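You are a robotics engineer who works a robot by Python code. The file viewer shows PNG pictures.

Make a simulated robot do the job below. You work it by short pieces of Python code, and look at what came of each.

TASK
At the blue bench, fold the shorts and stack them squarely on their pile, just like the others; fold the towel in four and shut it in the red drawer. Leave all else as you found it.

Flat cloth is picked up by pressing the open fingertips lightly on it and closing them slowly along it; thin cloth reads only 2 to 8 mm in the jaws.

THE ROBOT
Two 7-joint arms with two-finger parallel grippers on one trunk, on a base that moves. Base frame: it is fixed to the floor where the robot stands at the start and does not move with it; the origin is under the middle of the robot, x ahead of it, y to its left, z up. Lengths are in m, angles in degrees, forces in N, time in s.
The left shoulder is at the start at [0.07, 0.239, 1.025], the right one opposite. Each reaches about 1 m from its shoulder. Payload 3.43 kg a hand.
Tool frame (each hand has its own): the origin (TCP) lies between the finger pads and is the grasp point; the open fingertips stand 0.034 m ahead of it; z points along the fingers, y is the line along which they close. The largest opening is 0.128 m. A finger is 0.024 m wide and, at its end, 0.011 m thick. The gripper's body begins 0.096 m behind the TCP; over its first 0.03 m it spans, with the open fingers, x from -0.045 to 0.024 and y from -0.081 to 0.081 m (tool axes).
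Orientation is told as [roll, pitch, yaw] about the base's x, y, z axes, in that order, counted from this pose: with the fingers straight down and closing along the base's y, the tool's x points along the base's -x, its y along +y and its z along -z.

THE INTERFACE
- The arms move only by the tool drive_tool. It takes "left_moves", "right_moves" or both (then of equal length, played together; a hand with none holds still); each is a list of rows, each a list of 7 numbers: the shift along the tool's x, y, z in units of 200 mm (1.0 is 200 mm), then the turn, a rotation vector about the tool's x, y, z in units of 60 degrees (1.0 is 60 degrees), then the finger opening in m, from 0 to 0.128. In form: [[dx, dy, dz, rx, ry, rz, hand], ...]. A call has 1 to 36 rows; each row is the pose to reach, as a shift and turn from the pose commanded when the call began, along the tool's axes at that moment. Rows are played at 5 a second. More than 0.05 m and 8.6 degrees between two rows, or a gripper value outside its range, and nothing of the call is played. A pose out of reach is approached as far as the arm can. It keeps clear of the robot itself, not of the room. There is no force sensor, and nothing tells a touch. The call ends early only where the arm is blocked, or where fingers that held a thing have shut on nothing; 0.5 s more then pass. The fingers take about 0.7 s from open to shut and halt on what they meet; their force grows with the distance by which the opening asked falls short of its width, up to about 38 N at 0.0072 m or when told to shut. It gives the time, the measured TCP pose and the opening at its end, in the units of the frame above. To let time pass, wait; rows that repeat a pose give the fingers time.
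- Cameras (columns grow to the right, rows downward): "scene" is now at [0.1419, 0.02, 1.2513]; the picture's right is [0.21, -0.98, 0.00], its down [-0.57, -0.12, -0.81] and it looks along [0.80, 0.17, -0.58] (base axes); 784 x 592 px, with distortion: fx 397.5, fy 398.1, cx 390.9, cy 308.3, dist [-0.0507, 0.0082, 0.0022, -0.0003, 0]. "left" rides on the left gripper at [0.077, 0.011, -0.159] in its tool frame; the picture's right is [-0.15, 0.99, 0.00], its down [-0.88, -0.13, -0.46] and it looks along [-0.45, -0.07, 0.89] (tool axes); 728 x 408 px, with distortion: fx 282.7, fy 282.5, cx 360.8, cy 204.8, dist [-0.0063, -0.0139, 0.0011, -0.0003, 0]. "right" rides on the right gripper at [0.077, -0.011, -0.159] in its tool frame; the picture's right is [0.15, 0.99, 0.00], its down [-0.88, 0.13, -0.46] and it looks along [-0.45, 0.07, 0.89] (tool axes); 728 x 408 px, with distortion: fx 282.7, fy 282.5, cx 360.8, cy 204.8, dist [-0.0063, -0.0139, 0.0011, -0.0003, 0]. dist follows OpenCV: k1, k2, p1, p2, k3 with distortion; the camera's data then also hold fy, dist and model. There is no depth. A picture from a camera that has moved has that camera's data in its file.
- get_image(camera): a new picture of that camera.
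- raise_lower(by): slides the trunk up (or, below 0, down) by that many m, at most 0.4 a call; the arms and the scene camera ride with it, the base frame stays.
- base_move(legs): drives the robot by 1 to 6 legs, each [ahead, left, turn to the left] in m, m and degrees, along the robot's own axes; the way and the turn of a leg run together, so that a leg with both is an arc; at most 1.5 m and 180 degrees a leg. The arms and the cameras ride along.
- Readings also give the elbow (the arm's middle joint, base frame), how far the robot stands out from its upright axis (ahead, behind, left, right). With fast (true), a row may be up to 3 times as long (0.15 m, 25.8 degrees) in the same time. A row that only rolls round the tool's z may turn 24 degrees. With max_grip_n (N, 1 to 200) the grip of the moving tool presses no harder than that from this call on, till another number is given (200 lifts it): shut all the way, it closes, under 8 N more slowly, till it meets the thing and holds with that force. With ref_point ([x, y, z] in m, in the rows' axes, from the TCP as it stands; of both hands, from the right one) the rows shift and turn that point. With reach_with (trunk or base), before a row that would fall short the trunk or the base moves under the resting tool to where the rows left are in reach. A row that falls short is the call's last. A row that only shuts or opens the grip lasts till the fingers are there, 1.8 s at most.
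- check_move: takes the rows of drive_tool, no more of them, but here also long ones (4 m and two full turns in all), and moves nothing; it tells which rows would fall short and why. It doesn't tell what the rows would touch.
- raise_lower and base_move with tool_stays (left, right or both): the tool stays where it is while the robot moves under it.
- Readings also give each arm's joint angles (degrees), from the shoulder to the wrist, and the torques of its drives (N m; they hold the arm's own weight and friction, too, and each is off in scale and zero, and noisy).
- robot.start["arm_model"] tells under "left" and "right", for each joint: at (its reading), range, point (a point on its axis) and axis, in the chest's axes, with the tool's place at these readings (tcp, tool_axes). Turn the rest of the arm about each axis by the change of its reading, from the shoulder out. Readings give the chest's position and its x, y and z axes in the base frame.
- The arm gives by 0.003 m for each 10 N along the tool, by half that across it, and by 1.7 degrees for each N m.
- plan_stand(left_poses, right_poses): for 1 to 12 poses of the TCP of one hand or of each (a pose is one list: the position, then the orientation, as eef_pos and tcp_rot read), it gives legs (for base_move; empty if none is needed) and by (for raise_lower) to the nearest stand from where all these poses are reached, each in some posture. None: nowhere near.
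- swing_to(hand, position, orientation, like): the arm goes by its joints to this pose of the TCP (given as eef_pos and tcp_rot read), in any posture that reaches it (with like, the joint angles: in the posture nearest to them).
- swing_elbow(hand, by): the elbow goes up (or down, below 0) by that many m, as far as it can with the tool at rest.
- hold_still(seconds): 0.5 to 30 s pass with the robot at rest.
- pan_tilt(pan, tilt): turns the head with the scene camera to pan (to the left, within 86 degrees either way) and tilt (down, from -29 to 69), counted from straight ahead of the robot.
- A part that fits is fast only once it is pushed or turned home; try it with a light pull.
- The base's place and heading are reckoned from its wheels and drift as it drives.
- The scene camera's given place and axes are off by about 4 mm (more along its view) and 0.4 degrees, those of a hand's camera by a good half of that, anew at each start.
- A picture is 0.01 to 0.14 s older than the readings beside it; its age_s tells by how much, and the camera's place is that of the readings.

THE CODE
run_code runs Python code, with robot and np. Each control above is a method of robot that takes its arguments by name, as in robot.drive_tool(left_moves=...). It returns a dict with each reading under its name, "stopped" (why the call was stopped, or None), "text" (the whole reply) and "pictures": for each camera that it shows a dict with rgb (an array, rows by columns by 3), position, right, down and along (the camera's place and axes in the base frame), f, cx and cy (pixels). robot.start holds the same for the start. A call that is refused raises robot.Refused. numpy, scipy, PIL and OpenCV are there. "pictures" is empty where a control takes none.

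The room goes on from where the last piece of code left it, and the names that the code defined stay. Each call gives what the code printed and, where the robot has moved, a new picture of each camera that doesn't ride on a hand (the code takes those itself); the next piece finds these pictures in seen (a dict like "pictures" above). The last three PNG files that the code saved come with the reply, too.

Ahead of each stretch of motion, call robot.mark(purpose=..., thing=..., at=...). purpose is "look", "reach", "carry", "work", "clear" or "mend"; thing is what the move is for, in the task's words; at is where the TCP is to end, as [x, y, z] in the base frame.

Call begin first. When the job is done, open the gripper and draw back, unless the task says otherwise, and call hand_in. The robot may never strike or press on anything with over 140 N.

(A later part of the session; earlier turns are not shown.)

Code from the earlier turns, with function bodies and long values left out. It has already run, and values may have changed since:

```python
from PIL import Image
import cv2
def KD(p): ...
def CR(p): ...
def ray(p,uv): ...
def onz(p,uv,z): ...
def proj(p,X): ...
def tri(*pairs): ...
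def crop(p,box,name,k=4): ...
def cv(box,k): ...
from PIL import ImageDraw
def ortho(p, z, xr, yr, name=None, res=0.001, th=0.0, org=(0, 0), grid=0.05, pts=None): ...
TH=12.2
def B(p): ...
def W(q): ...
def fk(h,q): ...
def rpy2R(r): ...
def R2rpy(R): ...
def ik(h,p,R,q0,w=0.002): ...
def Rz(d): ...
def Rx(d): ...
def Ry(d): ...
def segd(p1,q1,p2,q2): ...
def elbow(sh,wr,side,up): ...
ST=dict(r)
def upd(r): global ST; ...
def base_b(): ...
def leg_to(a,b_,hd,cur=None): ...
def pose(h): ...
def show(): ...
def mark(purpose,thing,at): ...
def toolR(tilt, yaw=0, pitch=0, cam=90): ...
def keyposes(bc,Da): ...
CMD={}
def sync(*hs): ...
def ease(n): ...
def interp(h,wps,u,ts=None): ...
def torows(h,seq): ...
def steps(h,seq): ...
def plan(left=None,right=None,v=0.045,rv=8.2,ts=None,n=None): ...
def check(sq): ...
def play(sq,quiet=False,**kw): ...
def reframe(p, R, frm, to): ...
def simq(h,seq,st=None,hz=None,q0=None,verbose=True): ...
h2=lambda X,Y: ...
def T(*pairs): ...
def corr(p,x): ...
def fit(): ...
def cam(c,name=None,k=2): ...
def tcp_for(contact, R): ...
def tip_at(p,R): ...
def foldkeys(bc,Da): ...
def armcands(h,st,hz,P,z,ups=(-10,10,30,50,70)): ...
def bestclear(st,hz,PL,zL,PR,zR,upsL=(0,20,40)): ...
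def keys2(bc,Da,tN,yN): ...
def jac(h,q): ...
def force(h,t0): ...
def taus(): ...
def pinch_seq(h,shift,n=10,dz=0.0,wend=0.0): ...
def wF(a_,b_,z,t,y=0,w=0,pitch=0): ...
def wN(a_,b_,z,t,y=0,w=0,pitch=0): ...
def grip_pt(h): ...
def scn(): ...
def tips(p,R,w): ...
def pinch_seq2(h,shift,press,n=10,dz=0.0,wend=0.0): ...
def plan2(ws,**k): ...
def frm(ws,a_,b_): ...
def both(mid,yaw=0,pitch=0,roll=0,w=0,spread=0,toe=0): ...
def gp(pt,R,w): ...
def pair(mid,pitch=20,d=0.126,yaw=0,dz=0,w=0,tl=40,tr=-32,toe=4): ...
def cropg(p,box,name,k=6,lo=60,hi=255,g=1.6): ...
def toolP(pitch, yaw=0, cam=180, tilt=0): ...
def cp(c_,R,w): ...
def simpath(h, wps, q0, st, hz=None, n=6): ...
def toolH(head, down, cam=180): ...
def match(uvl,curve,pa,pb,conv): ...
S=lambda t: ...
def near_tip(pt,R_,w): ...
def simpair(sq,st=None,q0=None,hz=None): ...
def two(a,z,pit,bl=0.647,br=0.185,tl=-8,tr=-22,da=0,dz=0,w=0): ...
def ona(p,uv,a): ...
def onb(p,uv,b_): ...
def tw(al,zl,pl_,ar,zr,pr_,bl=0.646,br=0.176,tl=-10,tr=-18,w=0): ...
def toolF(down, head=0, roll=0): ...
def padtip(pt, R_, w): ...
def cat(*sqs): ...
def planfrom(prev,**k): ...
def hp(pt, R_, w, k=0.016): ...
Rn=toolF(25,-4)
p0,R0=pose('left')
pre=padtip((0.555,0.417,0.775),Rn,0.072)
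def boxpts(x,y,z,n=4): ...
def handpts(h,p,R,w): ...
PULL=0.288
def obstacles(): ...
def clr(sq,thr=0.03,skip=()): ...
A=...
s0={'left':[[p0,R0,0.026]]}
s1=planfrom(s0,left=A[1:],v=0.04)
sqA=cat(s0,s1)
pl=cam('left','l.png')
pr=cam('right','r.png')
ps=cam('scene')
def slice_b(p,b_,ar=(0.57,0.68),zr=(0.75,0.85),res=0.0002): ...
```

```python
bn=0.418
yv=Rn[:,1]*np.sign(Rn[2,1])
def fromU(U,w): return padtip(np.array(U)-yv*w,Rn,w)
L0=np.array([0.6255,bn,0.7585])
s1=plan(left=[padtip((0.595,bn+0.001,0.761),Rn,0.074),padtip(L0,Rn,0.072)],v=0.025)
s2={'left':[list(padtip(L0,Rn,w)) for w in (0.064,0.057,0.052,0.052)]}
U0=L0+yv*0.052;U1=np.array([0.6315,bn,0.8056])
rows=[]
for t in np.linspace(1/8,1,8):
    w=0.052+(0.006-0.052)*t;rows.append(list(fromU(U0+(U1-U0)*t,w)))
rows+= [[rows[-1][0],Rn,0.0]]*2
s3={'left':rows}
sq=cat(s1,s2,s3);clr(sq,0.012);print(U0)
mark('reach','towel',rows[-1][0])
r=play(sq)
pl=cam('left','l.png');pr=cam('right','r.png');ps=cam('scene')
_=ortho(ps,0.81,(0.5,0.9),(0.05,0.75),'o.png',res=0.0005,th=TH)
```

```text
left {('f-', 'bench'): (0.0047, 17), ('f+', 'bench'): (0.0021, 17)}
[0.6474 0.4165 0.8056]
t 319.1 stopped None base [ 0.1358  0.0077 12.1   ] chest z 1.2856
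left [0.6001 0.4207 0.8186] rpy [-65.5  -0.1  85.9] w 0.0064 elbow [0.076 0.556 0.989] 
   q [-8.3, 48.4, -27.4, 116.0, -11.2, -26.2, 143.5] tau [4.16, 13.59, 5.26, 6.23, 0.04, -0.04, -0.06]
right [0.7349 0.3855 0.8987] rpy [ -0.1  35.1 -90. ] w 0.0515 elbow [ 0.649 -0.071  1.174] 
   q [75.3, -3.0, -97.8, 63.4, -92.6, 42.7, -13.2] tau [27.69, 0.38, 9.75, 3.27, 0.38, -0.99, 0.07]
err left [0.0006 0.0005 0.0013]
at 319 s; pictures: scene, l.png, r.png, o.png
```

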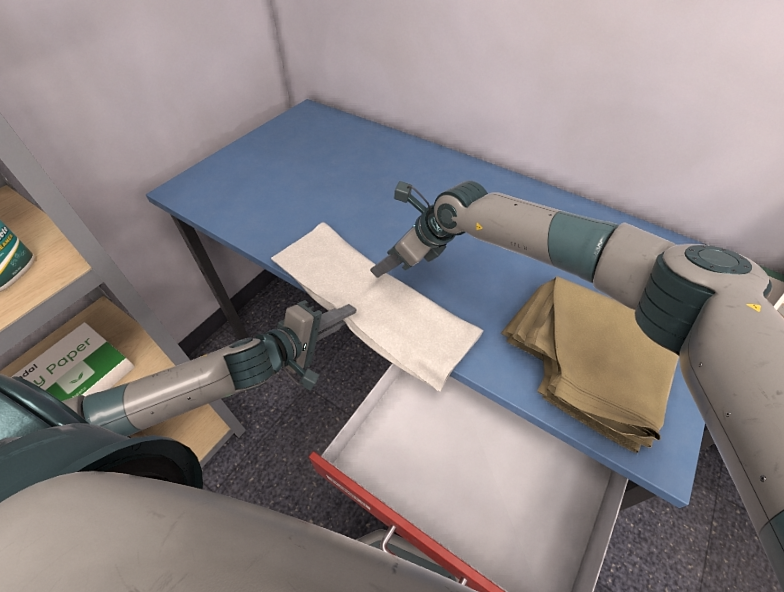

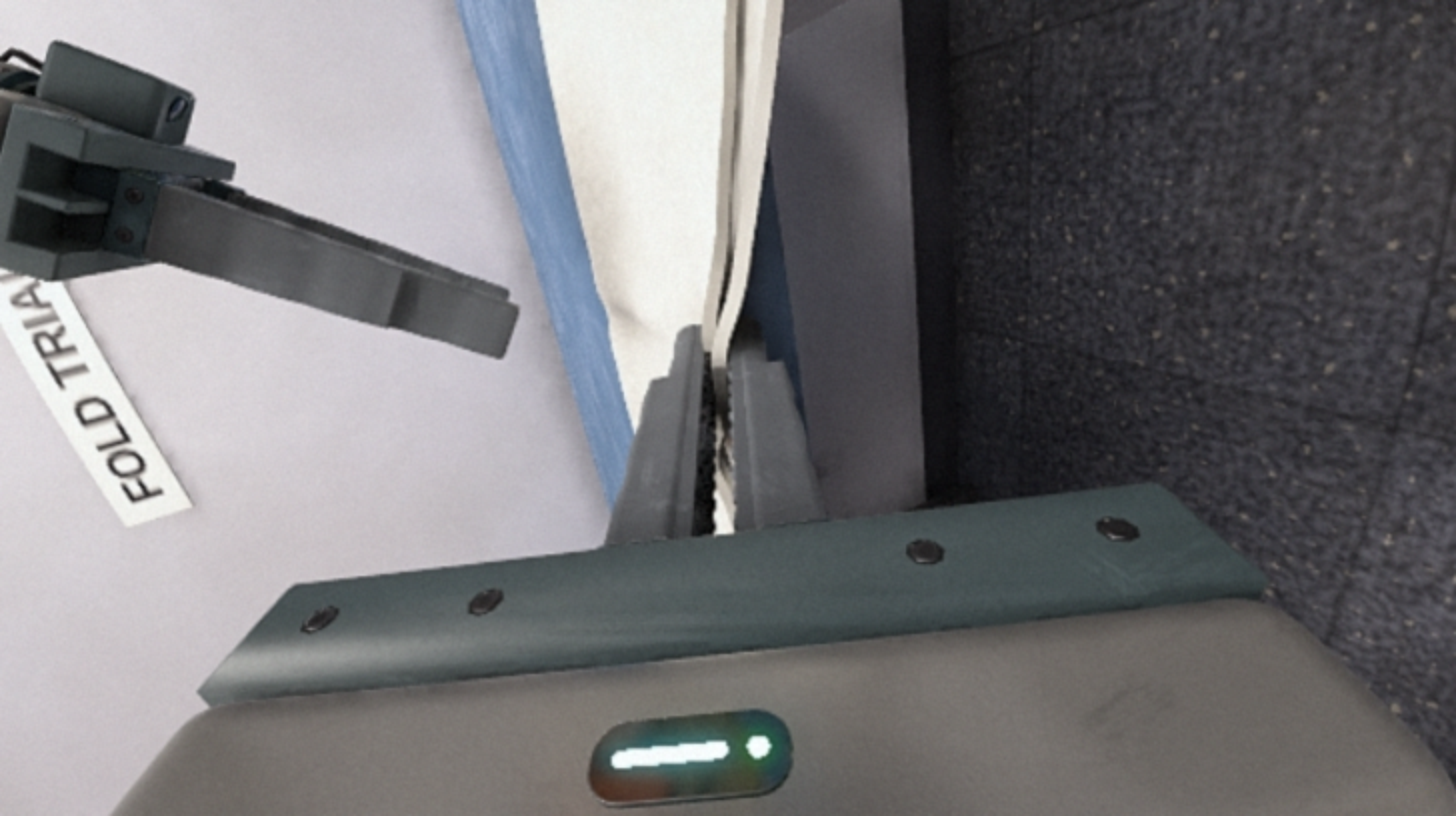

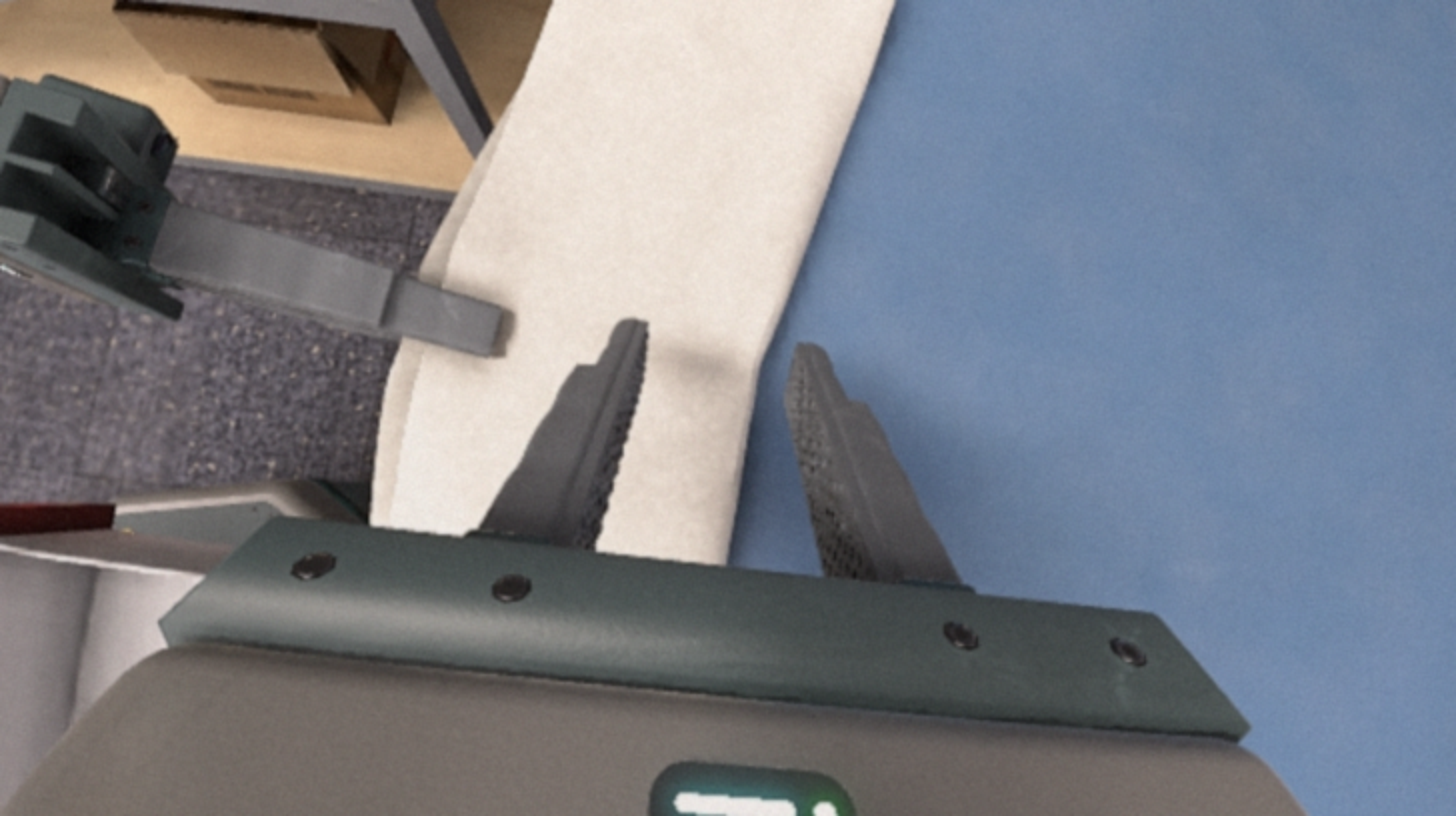

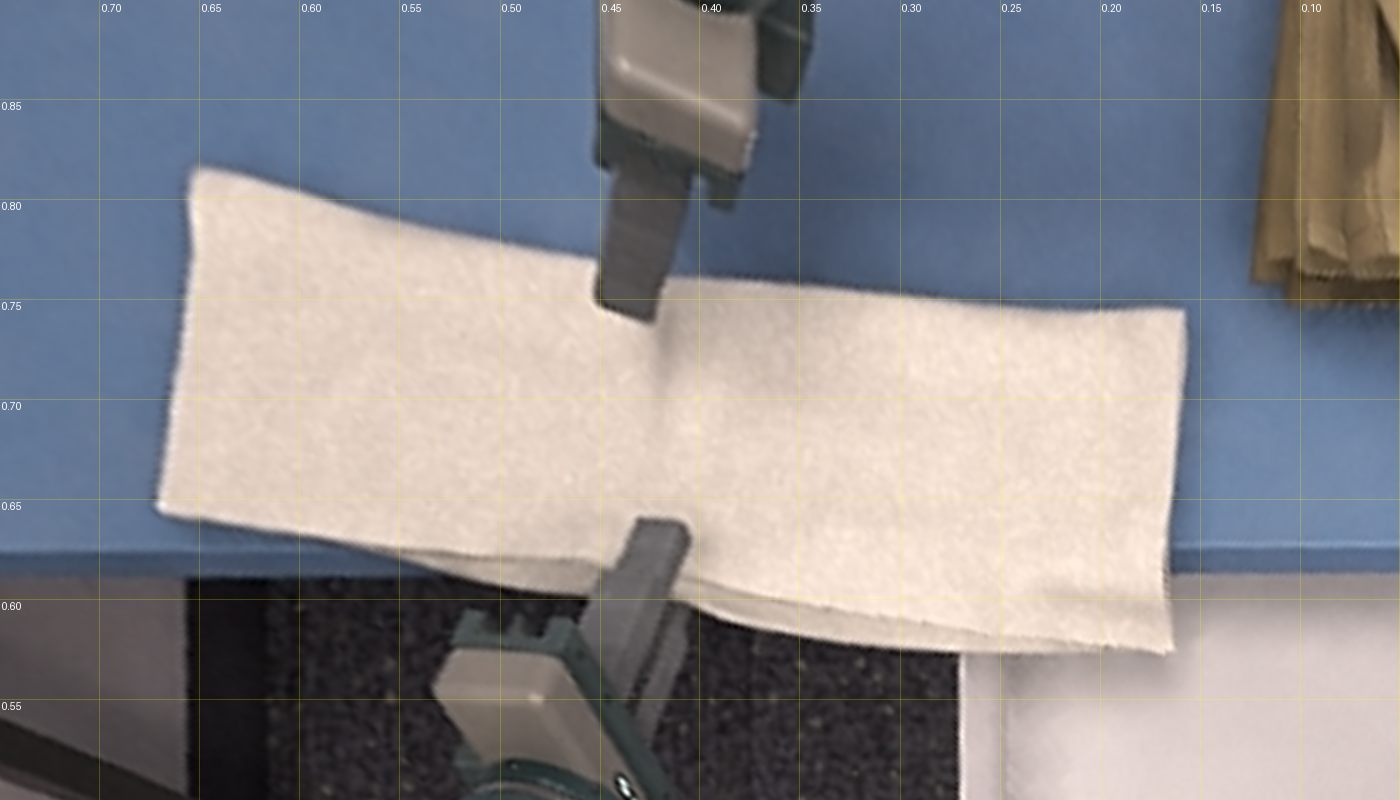

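```python
Image.fromarray(np.hstack([slice_b(p_,0.405,ar=(0.70,0.80)) for p_ in (pl,ps,pr)])).save('sl2.png')
# simulate Option Z
Rf=toolR(-35,0,0,cam=-90)
def Rnear(down,head,roll): return toolF(down,head,roll)
for roll in (90,-90):
    R_=Rnear(45,0,roll);print(roll,'camera side',R_[:,0].round(2),'y',R_[:,1].round(2))
print('Rn x,y',Rn[:,0].round(2),Rn[:,1].round(2))
```

```text
90 camera side [-0.71  0.   -0.71] y [0. 1. 0.]
-90 camera side [ 0.71 -0.    0.71] y [-0. -1. -0.]
Rn x,y [-0.07 -1.   -0.  ] [-0.42  0.03 -0.91]
at 319 s; pictures: sl2.png
```

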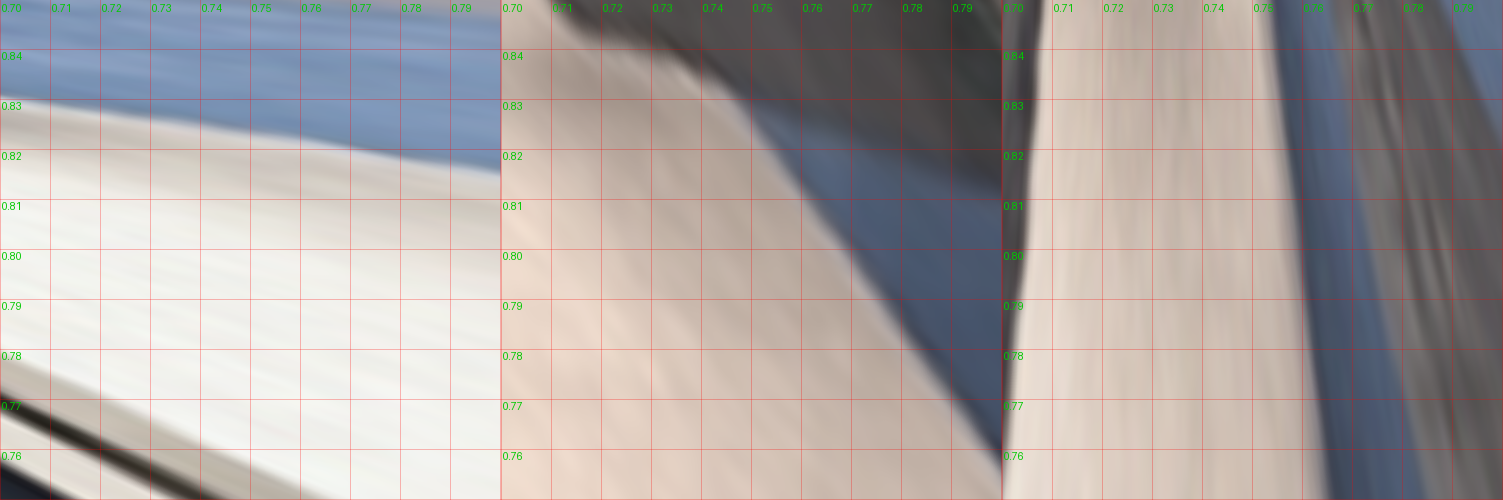

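```python
def tipp(pt,R_,w=0.0): return (np.array(pt,float)-0.034*R_[:,2],R_,w)
pL,RL=pose('left');N0=pL+0.034*RL[:,2];print('N0',N0.round(4))
F0=np.array([0.739,0.403,0.8045])
Rf=toolR(-35,0,0,cam=-90)
Fc=cp(F0,Rf,0);Ft=Fc[0]+0.034*Rf[:,2];print('F tip centre',Ft.round(4))
def pair(N,down,roll,tilt,dF=(0.109,0,0.006),head=0,pitch=0,yaw=0):
    N=np.array(N,float)
    return {'left':tipp(N,toolF(down,head,roll)),'right':tipp(N+dF,toolR(tilt,yaw,pitch,cam=-90))}
lift=[{'left':tipp(N0,RL),'right':Fc},pair((0.665,0.41,1.09),25,0,-35,dF=Ft-N0,head=-4)]
st1=base_b()
q1={h:simpath(h,[w[h] for w in lift],ST[h+'_joint angles'],st1) for h in('left','right')}
for S2,hz in (((-0.07,-0.01,10),1.2855),((-0.07,0.0,12.1),1.2855),((-0.05,0.02,12.1),1.22)):
    print('---',S2,hz)
    st={h:(*reframe(lift[-1][h][0],lift[-1][h][1],st1,S2),0) for h in lift[-1]}
    lay=[st,pair((0.451,0.1,1.08),28,0,-35),pair((0.451,-0.14,1.03),30,0,-35),pair((0.451,-0.135,0.95),30,0,-35),pair((0.451,-0.07,0.90),36,-25,-22),pair((0.451,0.02,0.82),43,-60,-4),pair((0.451,0.135,0.715),50,-90,15)]
    for h in ('left','right'): simpath(h,[w[h] for w in lay],q1[h],np.array(S2),hz=hz)
```

```text
N0 [0.6309 0.4185 0.8045]
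F tip centre [0.739  0.412  0.8108]
  left 1 [0.63 0.41 1.1 ] [ 24.  64. -29. 141.  27. -60. 140.] maxerr 0.0 elbow [0.18 0.65 1.11] max b 0.65
  right 1 [0.77 0.38 1.12] [ 91.  -3. -87.  59. -80.  59. -18.] maxerr 0.0 elbow [ 0.65 -0.07  1.3 ] max b -0.05
--- (-0.07, -0.01, 10) 1.2855
  left 1 [0.42 0.1  1.1 ] [  62.   20.  -81.  142.    6. -113.  170.] maxerr 0.0431 elbow [0.3  0.41 1.1 ] max b 0.61
  left 2 [ 0.42 -0.14  1.05] [  30.  -18.  -72.  115.  -32. -109.  138.] maxerr 0.0267 elbow [0.19 0.11 0.95] max b 0.39
  left 3 [ 0.42 -0.14  0.97] [  25.  -12.  -75.  110.  -34. -100.  145.] maxerr 0.0 elbow [0.16 0.15 0.92] max b 0.15
  left 4 [ 0.42 -0.07  0.92] [ 16.  -6. -65. 115. -31. -94. 161.] maxerr 0.0 elbow [0.1  0.19 0.88] max b 0.19
  left 5 [0.43 0.02 0.84] [ -4. -10. -38. 116. -28. -75. 170.] maxerr 0.0 elbow [-0.03  0.14  0.87] max b 0.2
  left 6 [0.43 0.14 0.74] [-10. -18.  -8. 110. -13. -63. 170.] maxerr 0.0 elbow [-0.06  0.09  0.88] max b 0.13
  right 1 [0.56 0.08 1.11] [ 90.  33. -87.  98. -80.  59. -17.] maxerr 0.0 elbow [ 0.44 -0.37  1.29] max b -0.15
  right 2 [ 0.56 -0.16  1.06] [ 83.  60. -85. 104. -71.  62. -42.] maxerr 0.0 elbow [ 0.33 -0.55  1.26] max b -0.41
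  right 3 [ 0.56 -0.15  0.98] [ 76.  59. -88. 102. -74.  55. -46.] maxerr 0.0 elbow [ 0.34 -0.54  1.23] max b -0.54
  right 4 [ 0.56 -0.08  0.94] [ 79.  46. -95. 101. -90.  59. -27.] maxerr 0.0 elbow [ 0.4  -0.46  1.22] max b -0.46
  right 5 [0.56 0.02 0.86] [  79.   23. -103.   87.  -99.   69.  -14.] maxerr 0.0 elbow [ 0.45 -0.3   1.2 ] max b -0.3
  right 6 [0.56 0.14 0.75] [  68.  -12. -109.   36.  -99.   78.  -26.] maxerr 0.0 elbow [ 0.39 -0.05  1.13] max b -0.05
--- (-0.07, 0.0, 12.1) 1.2855
  left 1 [0.42 0.1  1.1 ] [  63.   17.  -82.  142.    6. -113.  170.] maxerr 0.0409 elbow [0.29 0.42 1.1 ] max b 0.62
  left 2 [ 0.42 -0.14  1.05] [  31.  -19.  -75.  112.  -30. -109.  141.] maxerr 0.0236 elbow [0.19 0.12 0.96] max b 0.39
  left 3 [ 0.42 -0.14  0.97] [  27.  -14.  -78.  108.  -32. -100.  148.] maxerr 0.0 elbow [0.16 0.16 0.93] max b 0.16
  left 4 [ 0.42 -0.07  0.92] [ 18.  -7. -68. 113. -30. -94. 164.] maxerr 0.0 elbow [0.1  0.19 0.89] max b 0.19
  left 5 [0.43 0.02 0.84] [ -3. -12. -40. 114. -29. -75. 170.] maxerr 0.0 elbow [-0.03  0.14  0.87] max b 0.2
  left 6 [0.43 0.14 0.74] [ -9. -20. -10. 108. -15. -62. 170.] maxerr 0.0 elbow [-0.06  0.09  0.88] max b 0.13
  right 1 [0.56 0.08 1.11] [ 90.  37. -88. 101. -80.  59. -16.] maxerr 0.0 elbow [ 0.45 -0.37  1.29] max b -0.13
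  right 2 [ 0.56 -0.16  1.06] [ 83.  65. -86. 105. -70.  62. -43.] maxerr 0.0 elbow [ 0.33 -0.54  1.26] max b -0.41
  right 3 [ 0.56 -0.15  0.98] [ 76.  63. -89. 103. -73.  55. -47.] maxerr 0.0 elbow [ 0.33 -0.54  1.23] max b -0.54
  right 4 [ 0.56 -0.08  0.94] [ 79.  50. -95. 103. -90.  59. -28.] maxerr 0.0 elbow [ 0.4  -0.46  1.23] max b -0.46
  right 5 [0.56 0.02 0.86] [  79.   27. -103.   90.  -99.   69.  -13.] maxerr 0.0 elbow [ 0.46 -0.3   1.2 ] max b -0.3
  right 6 [0.56 0.14 0.75] [  69.   -7. -109.   44.  -99.   78.  -21.] maxerr 0.0 elbow [ 0.41 -0.06  1.13] max b -0.06
--- (-0.05, 0.02, 12.1) 1.22
  left 1 [0.42 0.1  1.1 ] [  70.   15.  -76.  142.   17. -113.  170.] maxerr 0.0595 elbow [0.34 0.43 1.08] max b 0.66
  left 2 [ 0.42 -0.14  1.05] [  61.  -17.  -85.  113.    1. -113.  170.] maxerr 0.0591 elbow [0.34 0.18 1.03] max b 0.4
  left 3 [ 0.42 -0.14  0.97] [  33.  -19.  -80.  111.  -29. -111.  146.] maxerr 0.0238 elbow [0.21 0.14 0.89] max b 0.14
  left 4 [ 0.42 -0.07  0.92] [  23.  -13.  -71.  117.  -30. -106.  162.] maxerr 0.0 elbow [0.16 0.18 0.85] max b 0.18
  left 5 [0.43 0.02 0.84] [ -1. -14. -46. 122. -32. -87. 170.] maxerr 0.0 elbow [0.01 0.15 0.81] max b 0.2
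  left 6 [0.43 0.14 0.74] [-11. -21. -15. 119. -18. -72. 170.] maxerr 0.0048 elbow [-0.05  0.1   0.83] max b 0.14
  right 1 [0.56 0.08 1.11] [ 95.  40. -84. 105. -76.  64. -14.] maxerr 0.0 elbow [ 0.46 -0.37  1.26] max b -0.11
  right 2 [ 0.56 -0.16  1.06] [ 88.  68. -82. 109. -66.  69. -41.] maxerr 0.0 elbow [ 0.33 -0.54  1.22] max b -0.41
  right 3 [ 0.56 -0.15  0.98] [ 81.  68. -86. 109. -71.  61. -44.] maxerr 0.0 elbow [ 0.33 -0.54  1.19] max b -0.54
  right 4 [ 0.56 -0.08  0.94] [ 84.  55. -92. 110. -87.  65. -25.] maxerr 0.0 elbow [ 0.4  -0.47  1.19] max b -0.47
  right 5 [0.56 0.02 0.86] [  83.   32. -100.   99.  -97.   74.   -9.] maxerr 0.0 elbow [ 0.48 -0.32  1.17] max b -0.32
  right 6 [0.56 0.14 0.75] [  76.    1. -107.   65.  -99.   83.  -11.] maxerr 0.0 elbow [ 0.47 -0.09  1.11] max b -0.09
at 319 s; pictures: none, as the robot has not moved
```

```python
t0=-28
Rf=toolR(t0,-3,0,cam=-90)
F0=np.array([0.739,0.4035,0.8045]);Fc=cp(F0,Rf,0);Ft=Fc[0]+0.034*Rf[:,2];dF0=Ft-N0;print(dF0.round(4))
simpath('right',[CMD['right'],Fc],ST['right_joint angles'],st1)
lift=[{'left':tipp(N0,RL),'right':Fc},pair((0.665,0.41,1.09),25,0,t0,dF=dF0,head=-4,yaw=-3)]
q1={h:simpath(h,[w[h] for w in lift],ST[h+'_joint angles'],st1) for h in('left','right')}
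for S2,hz in (((-0.10,-0.04,12.1),1.2855),((-0.10,-0.0,12.1),1.2855),((-0.09,-0.04,5),1.2855)):
    print('---',S2,hz)
    st={h:(*reframe(lift[-1][h][0],lift[-1][h][1],st1,S2),0) for h in lift[-1]}
    lay=[st,pair((0.448,0.29,1.04),25,0,t0),pair((0.448,0.24,0.95),27,0,t0),pair((0.448,0.17,0.90),33,22,t0-5,pitch=3),pair((0.448,0.08,0.82),42,58,t0-14,pitch=8),pair((0.448,-0.03,0.718),52,90,-52,pitch=12)]
    for h in ('left','right'): simpath(h,[w[h] for w in lay],q1[h],np.array(S2),hz=hz)
sv=dict(CMD)
for h in lay[0]: CMD[h]=list(lay[0][h])
sq=plan2(lay[1:]);CMD.update(sv);clr(sq)
```

```text
[ 0.1086 -0.0053  0.0052]
  right 1 [0.74 0.4  0.84] [ 71. -13. -99.  44. -90.  47. -20.] maxerr 0.0 elbow [ 0.6  -0.01  1.15] max b -0.01
  left 1 [0.63 0.41 1.1 ] [ 24.  64. -29. 141.  27. -60. 140.] maxerr 0.0 elbow [0.18 0.65 1.11] max b 0.65
  right 1 [0.77 0.39 1.13] [ 94.  -8. -89.  53. -80.  66. -15.] maxerr 0.0 elbow [ 0.64 -0.03  1.32] max b -0.02
--- (-0.1, -0.04, 12.1) 1.2855
  left 1 [0.42 0.29 1.05] [ 25.  46. -38. 141.  10. -75. 140.] maxerr 0.0 elbow [0.01 0.53 1.02] max b 0.59
  left 2 [0.42 0.24 0.97] [ 18.  38. -44. 135.  -4. -71. 140.] maxerr 0.0 elbow [-0.01  0.48  0.96] max b 0.52
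  left 3 [0.42 0.17 0.92] [ 25.  32. -58. 130.  -7. -79. 124.] maxerr 0.0 elbow [0.04 0.44 0.95] max b 0.47
  left 4 [0.42 0.08 0.84] [ 34.  22. -75. 118.  -5. -84. 100.] maxerr 0.0 elbow [0.12 0.39 0.95] max b 0.43
  left 5 [ 0.43 -0.03  0.74] [ 40.   8. -89.  96.   3. -81.  79.] maxerr 0.0 elbow [0.18 0.29 0.96] max b 0.38
  right 1 [0.56 0.27 1.08] [ 90.   1. -90.  63. -81.  63. -19.] maxerr 0.0 elbow [ 0.43 -0.15  1.29] max b -0.09
  right 2 [0.56 0.22 0.99] [ 83.   8. -94.  70. -86.  57. -18.] maxerr 0.0 elbow [ 0.44 -0.2   1.23] max b -0.16
  right 3 [0.56 0.15 0.93] [ 78.  20. -95.  83. -93.  47. -18.] maxerr 0.0 elbow [ 0.43 -0.29  1.2 ] max b -0.22
  right 4 [0.55 0.06 0.85] [ 67.  33. -95.  88. -96.  31. -31.] maxerr 0.0 elbow [ 0.4  -0.39  1.14] max b -0.31
  right 5 [ 0.55 -0.06  0.74] [ 42.  40. -74.  76. -66.  30. -87.] maxerr 0.0 elbow [ 0.31 -0.46  1.03] max b -0.41
--- (-0.1, -0.0, 12.1) 1.2855
  left 1 [0.42 0.29 1.05] [ 31.  42. -46. 142.   5. -80. 144.] maxerr 0.0052 elbow [0.04 0.55 1.01] max b 0.63
  left 2 [0.42 0.24 0.97] [ 23.  35. -53. 135.  -8. -76. 145.] maxerr 0.0 elbow [0.03 0.5  0.96] max b 0.54
  left 3 [0.42 0.17 0.92] [ 29.  28. -66. 129. -10. -84. 129.] maxerr 0.0 elbow [0.08 0.46 0.95] max b 0.5
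  left 4 [0.42 0.08 0.84] [ 38.  18. -82. 116.  -5. -88. 105.] maxerr 0.0 elbow [0.15 0.4  0.96] max b 0.45
  left 5 [ 0.43 -0.03  0.74] [ 43.   3. -94.  92.   5. -82.  84.] maxerr 0.0 elbow [0.2  0.3  0.97] max b 0.39
  right 1 [0.56 0.27 1.08] [ 90.   7. -91.  70. -82.  63. -17.] maxerr 0.0 elbow [ 0.44 -0.15  1.29] max b -0.06
  right 2 [0.56 0.22 0.99] [ 83.  14. -94.  76. -87.  56. -18.] maxerr 0.0 elbow [ 0.44 -0.2   1.24] max b -0.16
  right 3 [0.56 0.15 0.93] [ 78.  25. -95.  87. -93.  47. -19.] maxerr 0.0 elbow [ 0.43 -0.29  1.2 ] max b -0.22
  right 4 [0.55 0.06 0.85] [ 66.  38. -94.  90. -93.  31. -36.] maxerr 0.0 elbow [ 0.38 -0.38  1.14] max b -0.31
  right 5 [ 0.55 -0.06  0.74] [ 41.  43. -71.  76. -63.  33. -92.] maxerr 0.0 elbow [ 0.29 -0.44  1.04] max b -0.4
--- (-0.09, -0.04, 5) 1.2855
  left 1 [0.42 0.29 1.05] [ 36.  66. -58. 142.   2. -67. 165.] maxerr 0.0273 elbow [0.05 0.59 1.14] max b 0.59
  left 2 [0.42 0.24 0.97] [ 36.  56. -73. 140. -12. -76. 170.] maxerr 0.0229 elbow [0.09 0.56 1.08] max b 0.59
  left 3 [0.42 0.17 0.92] [ 41.  45. -82. 136. -10. -85. 150.] maxerr 0.0 elbow [0.15 0.5  1.04] max b 0.55
  left 4 [0.42 0.08 0.84] [ 48.  30. -95. 124.  -2. -89. 123.] maxerr 0.0 elbow [0.23 0.42 1.03] max b 0.49
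  left 5 [ 0.43 -0.03  0.74] [  52.   13. -105.  102.   10.  -83.  101.] maxerr 0.0 elbow [0.28 0.3  1.02] max b 0.4
  right 1 [0.56 0.27 1.08] [ 89.  -9. -89.  55. -80.  64. -24.] maxerr 0.0 elbow [ 0.4  -0.14  1.28] max b -0.14
  right 2 [0.56 0.22 0.99] [ 83.  -2. -93.  63. -84.  58. -23.] maxerr 0.0 elbow [ 0.41 -0.19  1.23] max b -0.15
  right 3 [0.56 0.15 0.93] [ 78.  10. -95.  77. -91.  48. -22.] maxerr 0.0 elbow [ 0.42 -0.28  1.19] max b -0.21
  right 4 [0.55 0.06 0.85] [ 67.  24. -95.  83. -93.  34. -36.] maxerr 0.0 elbow [ 0.38 -0.39  1.13] max b -0.3
  right 5 [ 0.55 -0.06  0.74] [ 45.  32. -76.  72. -69.  34. -87.] maxerr 0.0 elbow [ 0.29 -0.45  1.02] max b -0.4
left {('f+', 'panel'): (0.0172, 18), ('f-', 'panel'): (0.0172, 18), ('f+', 'floor'): (0.0236, 18), ('f-', 'floor'): (0.0236, 18)}
right {('body', 'bench'): (0.005, 18), ('body', 'rwall'): (0.007, 18), ('f+', 'floor'): (0.0282, 18), ('f-', 'floor'): (0.025, 18)}
hand-hand 0.064 18
at 319 s; pictures: none, as the robot has not moved
```

```python
w0=0.042
c0=np.array([0.737+w0/2,0.4035-0.001,0.804])
pc=cp(c0,Rf,w0)
s1=plan(right=[cp(c0+[0,0,0.025],Rf,w0),pc],v=0.02)
ya=np.array([np.cos(np.radians(-3)),np.sin(np.radians(-3)),0])
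rows=[]
for t in np.linspace(1/7,1,7):
    w=w0+(0.006-w0)*t;rows.append([pc[0]-ya*(w0-w)/2,Rf,w])
rows+=[[rows[-1][0],Rf,0.0]]*2
mark('reach','towel',rows[-1][0])
r=play(s1)
if not r['stopped']: r=play({'right':rows})
pl=cam('left','l.png');pr=cam('right','r.png');ps=cam('scene')
_=ortho(ps,0.81,(0.5,0.9),(0.05,0.75),'o.png',res=0.0005,th=TH)
```

```text
t 320.6 stopped None base [ 0.1358  0.0076 12.1   ] chest z 1.2857
left [0.5998 0.4205 0.8187] rpy [-65.4  -0.1  85.9] w 0.0064 elbow [0.076 0.556 0.989] 
   q [-8.3, 48.4, -27.4, 116.0, -11.2, -26.3, 143.5] tau [4.82, 14.43, 4.95, 5.92, 0.06, 0.15, -0.07]
right [0.7574 0.3971 0.8409] rpy [  0.   28.4 -92.9] w 0.0428 elbow [ 0.613 -0.011  1.149] 
   q [71.3, -12.1, -98.4, 43.6, -89.3, 46.8, -21.8] tau [24.27, -1.06, 6.24, 2.03, 0.18, -0.42, 0.02]
err right [-0.0002  0.0008  0.0017]
t 322.8 stopped None base [ 0.1359  0.0077 12.1   ] chest z 1.2856
left [0.6002 0.4206 0.8186] rpy [-65.5  -0.1  85.9] w 0.0064 elbow [0.076 0.556 0.989] 
   q [-8.2, 48.4, -27.4, 116.0, -11.2, -26.2, 143.5] tau [4.24, 14.19, 4.83, 5.97, 0.07, -0.13, -0.05]
right [0.7396 0.3985 0.8411] rpy [  0.   28.  -92.8] w 0.0044 elbow [ 0.617 -0.017  1.152] 
   q [71.9, -11.1, -100.1, 48.5, -91.6, 46.2, -16.4] tau [23.73, -0.09, 6.26, 2.73, 0.19, -0.28, 0.03]
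err right [-0.0001  0.0013  0.0019]
at 323 s; pictures: scene, l.png, r.png, o.png
```

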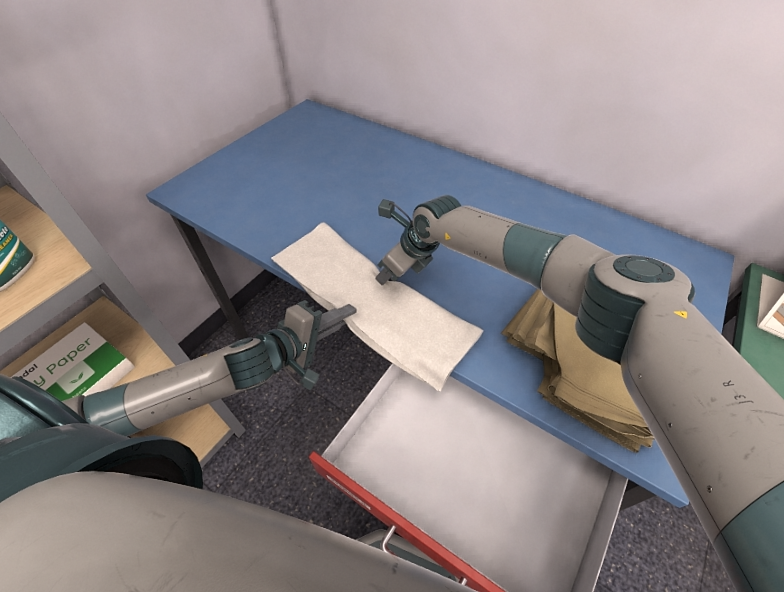

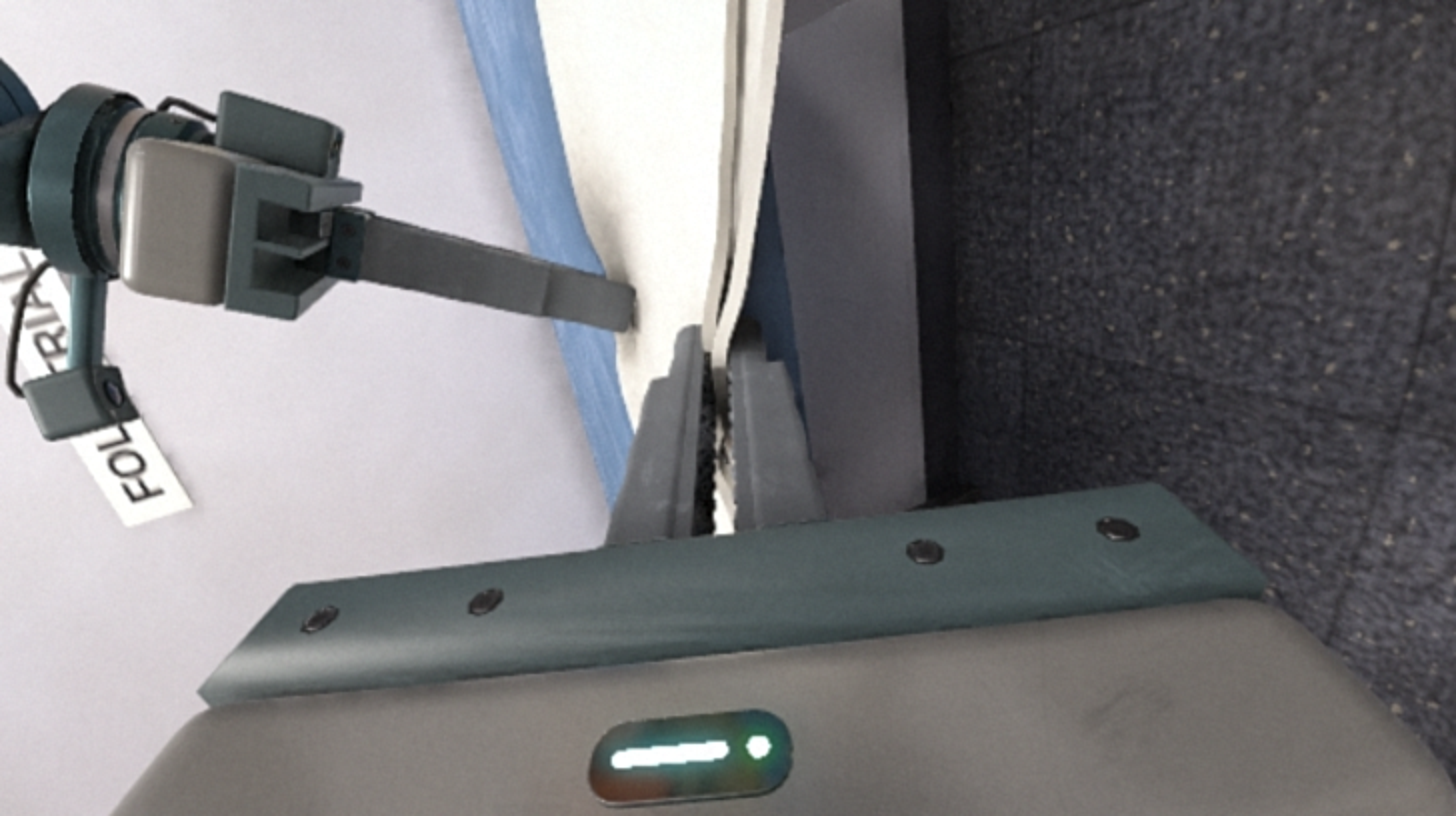

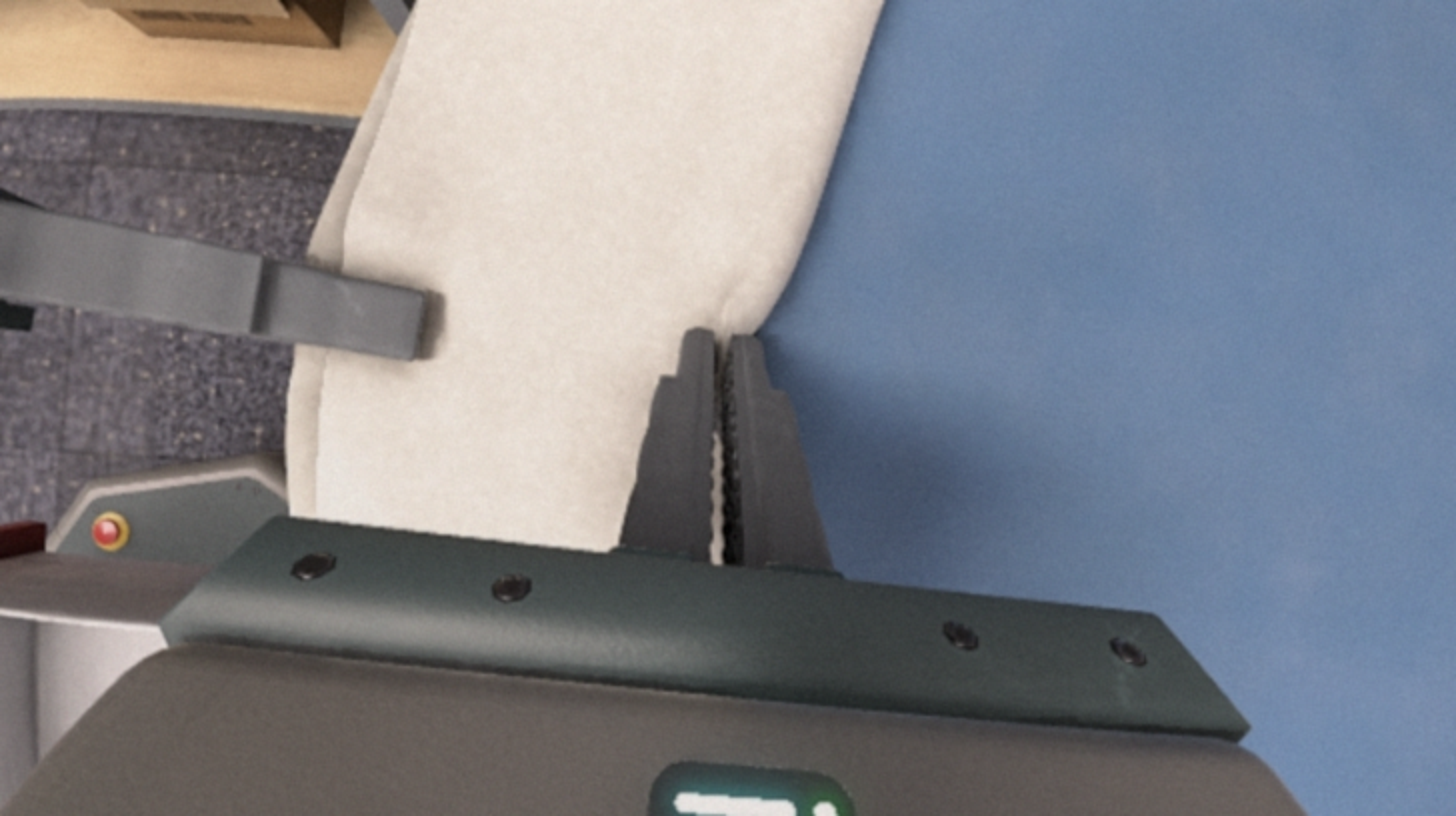

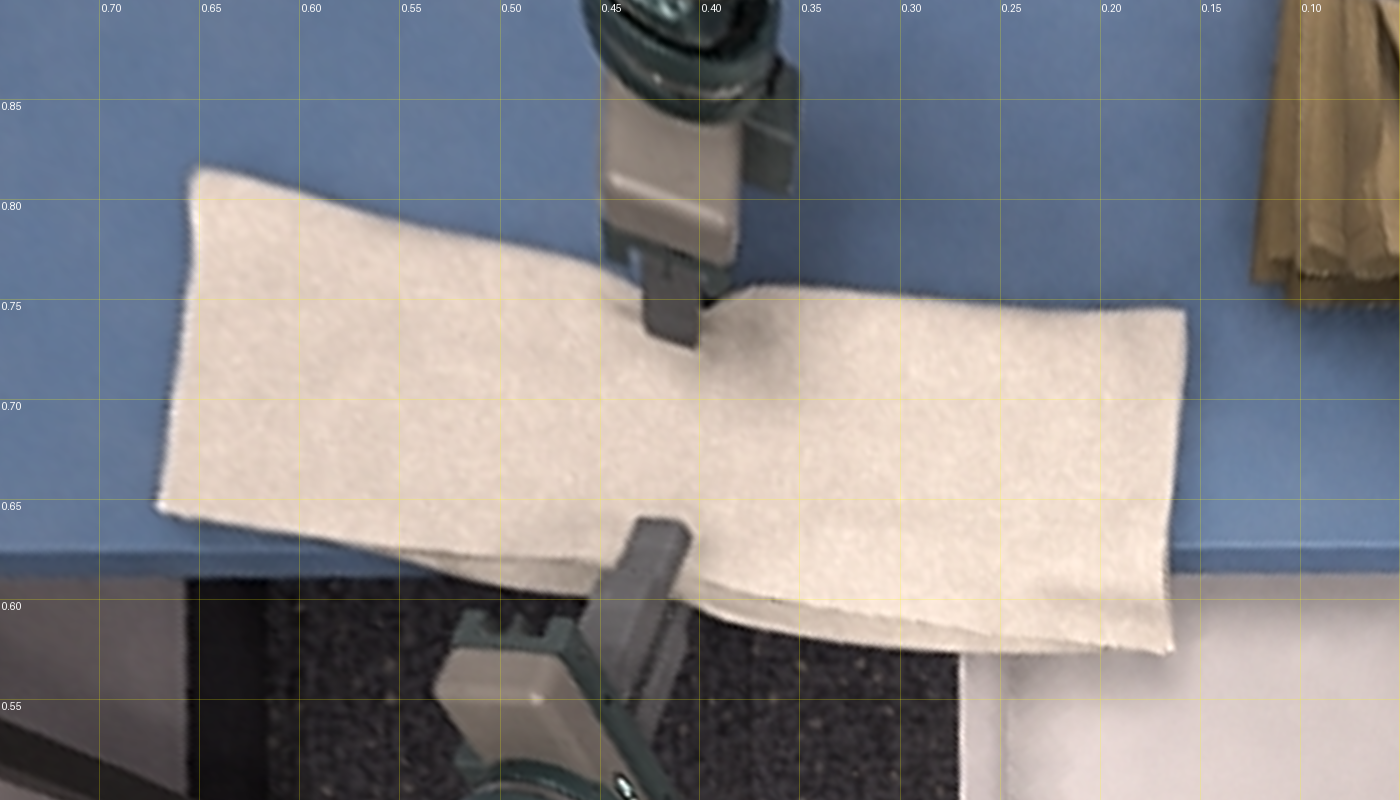

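```python
pL,RL=pose('left');N0=pL+0.034*RL[:,2]
pR,RR=pose('right');Ft=pR+0.034*RR[:,2];dF0=Ft-N0;print(N0.round(4),dF0.round(4))
CMD['right'][0]=CMD['right'][0]+[0,0.001,0.0015];CMD['left'][0]=CMD['left'][0]+[0,0,0.001]
sync()
dF=np.array([0.107,-0.005,0.005])
ws=[pair((0.636,0.418,0.86),25,0,t0,dF=dF,head=-4,yaw=-3),pair((0.668,0.41,1.09),25,0,t0,dF=dF,head=-4,yaw=-3)]
sq=plan2(ws,v=0.024);check(sq);clr(sq,0.01)
mark('work','towel',ws[-1]['left'][0])
r=play(sq)
pl=cam('left','l.png');pr=cam('right','r.png');ps=cam('scene','s.png')
```

```text
[0.6311 0.4184 0.8045] [ 0.1093 -0.0039  0.0066]
16 rows: every row is in reach
left {('f+', 'bench'): (0.0042, 0)}
right {}
hand-hand 0.085 9
t 327.0 stopped None base [ 0.1358  0.0077 12.1   ] chest z 1.2844
left [0.6384 0.4128 1.1024] rpy [-64.6   0.3  85.9] w 0.0064 elbow [0.186 0.648 1.113] 
   q [25.3, 63.8, -28.9, 141.7, 27.3, -61.2, 140.3] tau [12.2, 14.5, 8.65, 3.82, -0.79, 0.75, 0.06]
right [0.7739 0.3885 1.1221] rpy [ -0.1  27.9 -92.8] w 0.0041 elbow [ 0.653 -0.045  1.318] 
   q [94.4, -6.2, -89.4, 57.7, -80.8, 64.8, -12.0] tau [29.96, 4.1, 9.92, 1.56, 0.4, -0.88, 0.07]
err left [ 0.0011  0.0007 -0.002 ]
err right [-0.0003 -0.0005 -0.0029]
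at 330 s; pictures: scene, l.png, r.png, s.png
```

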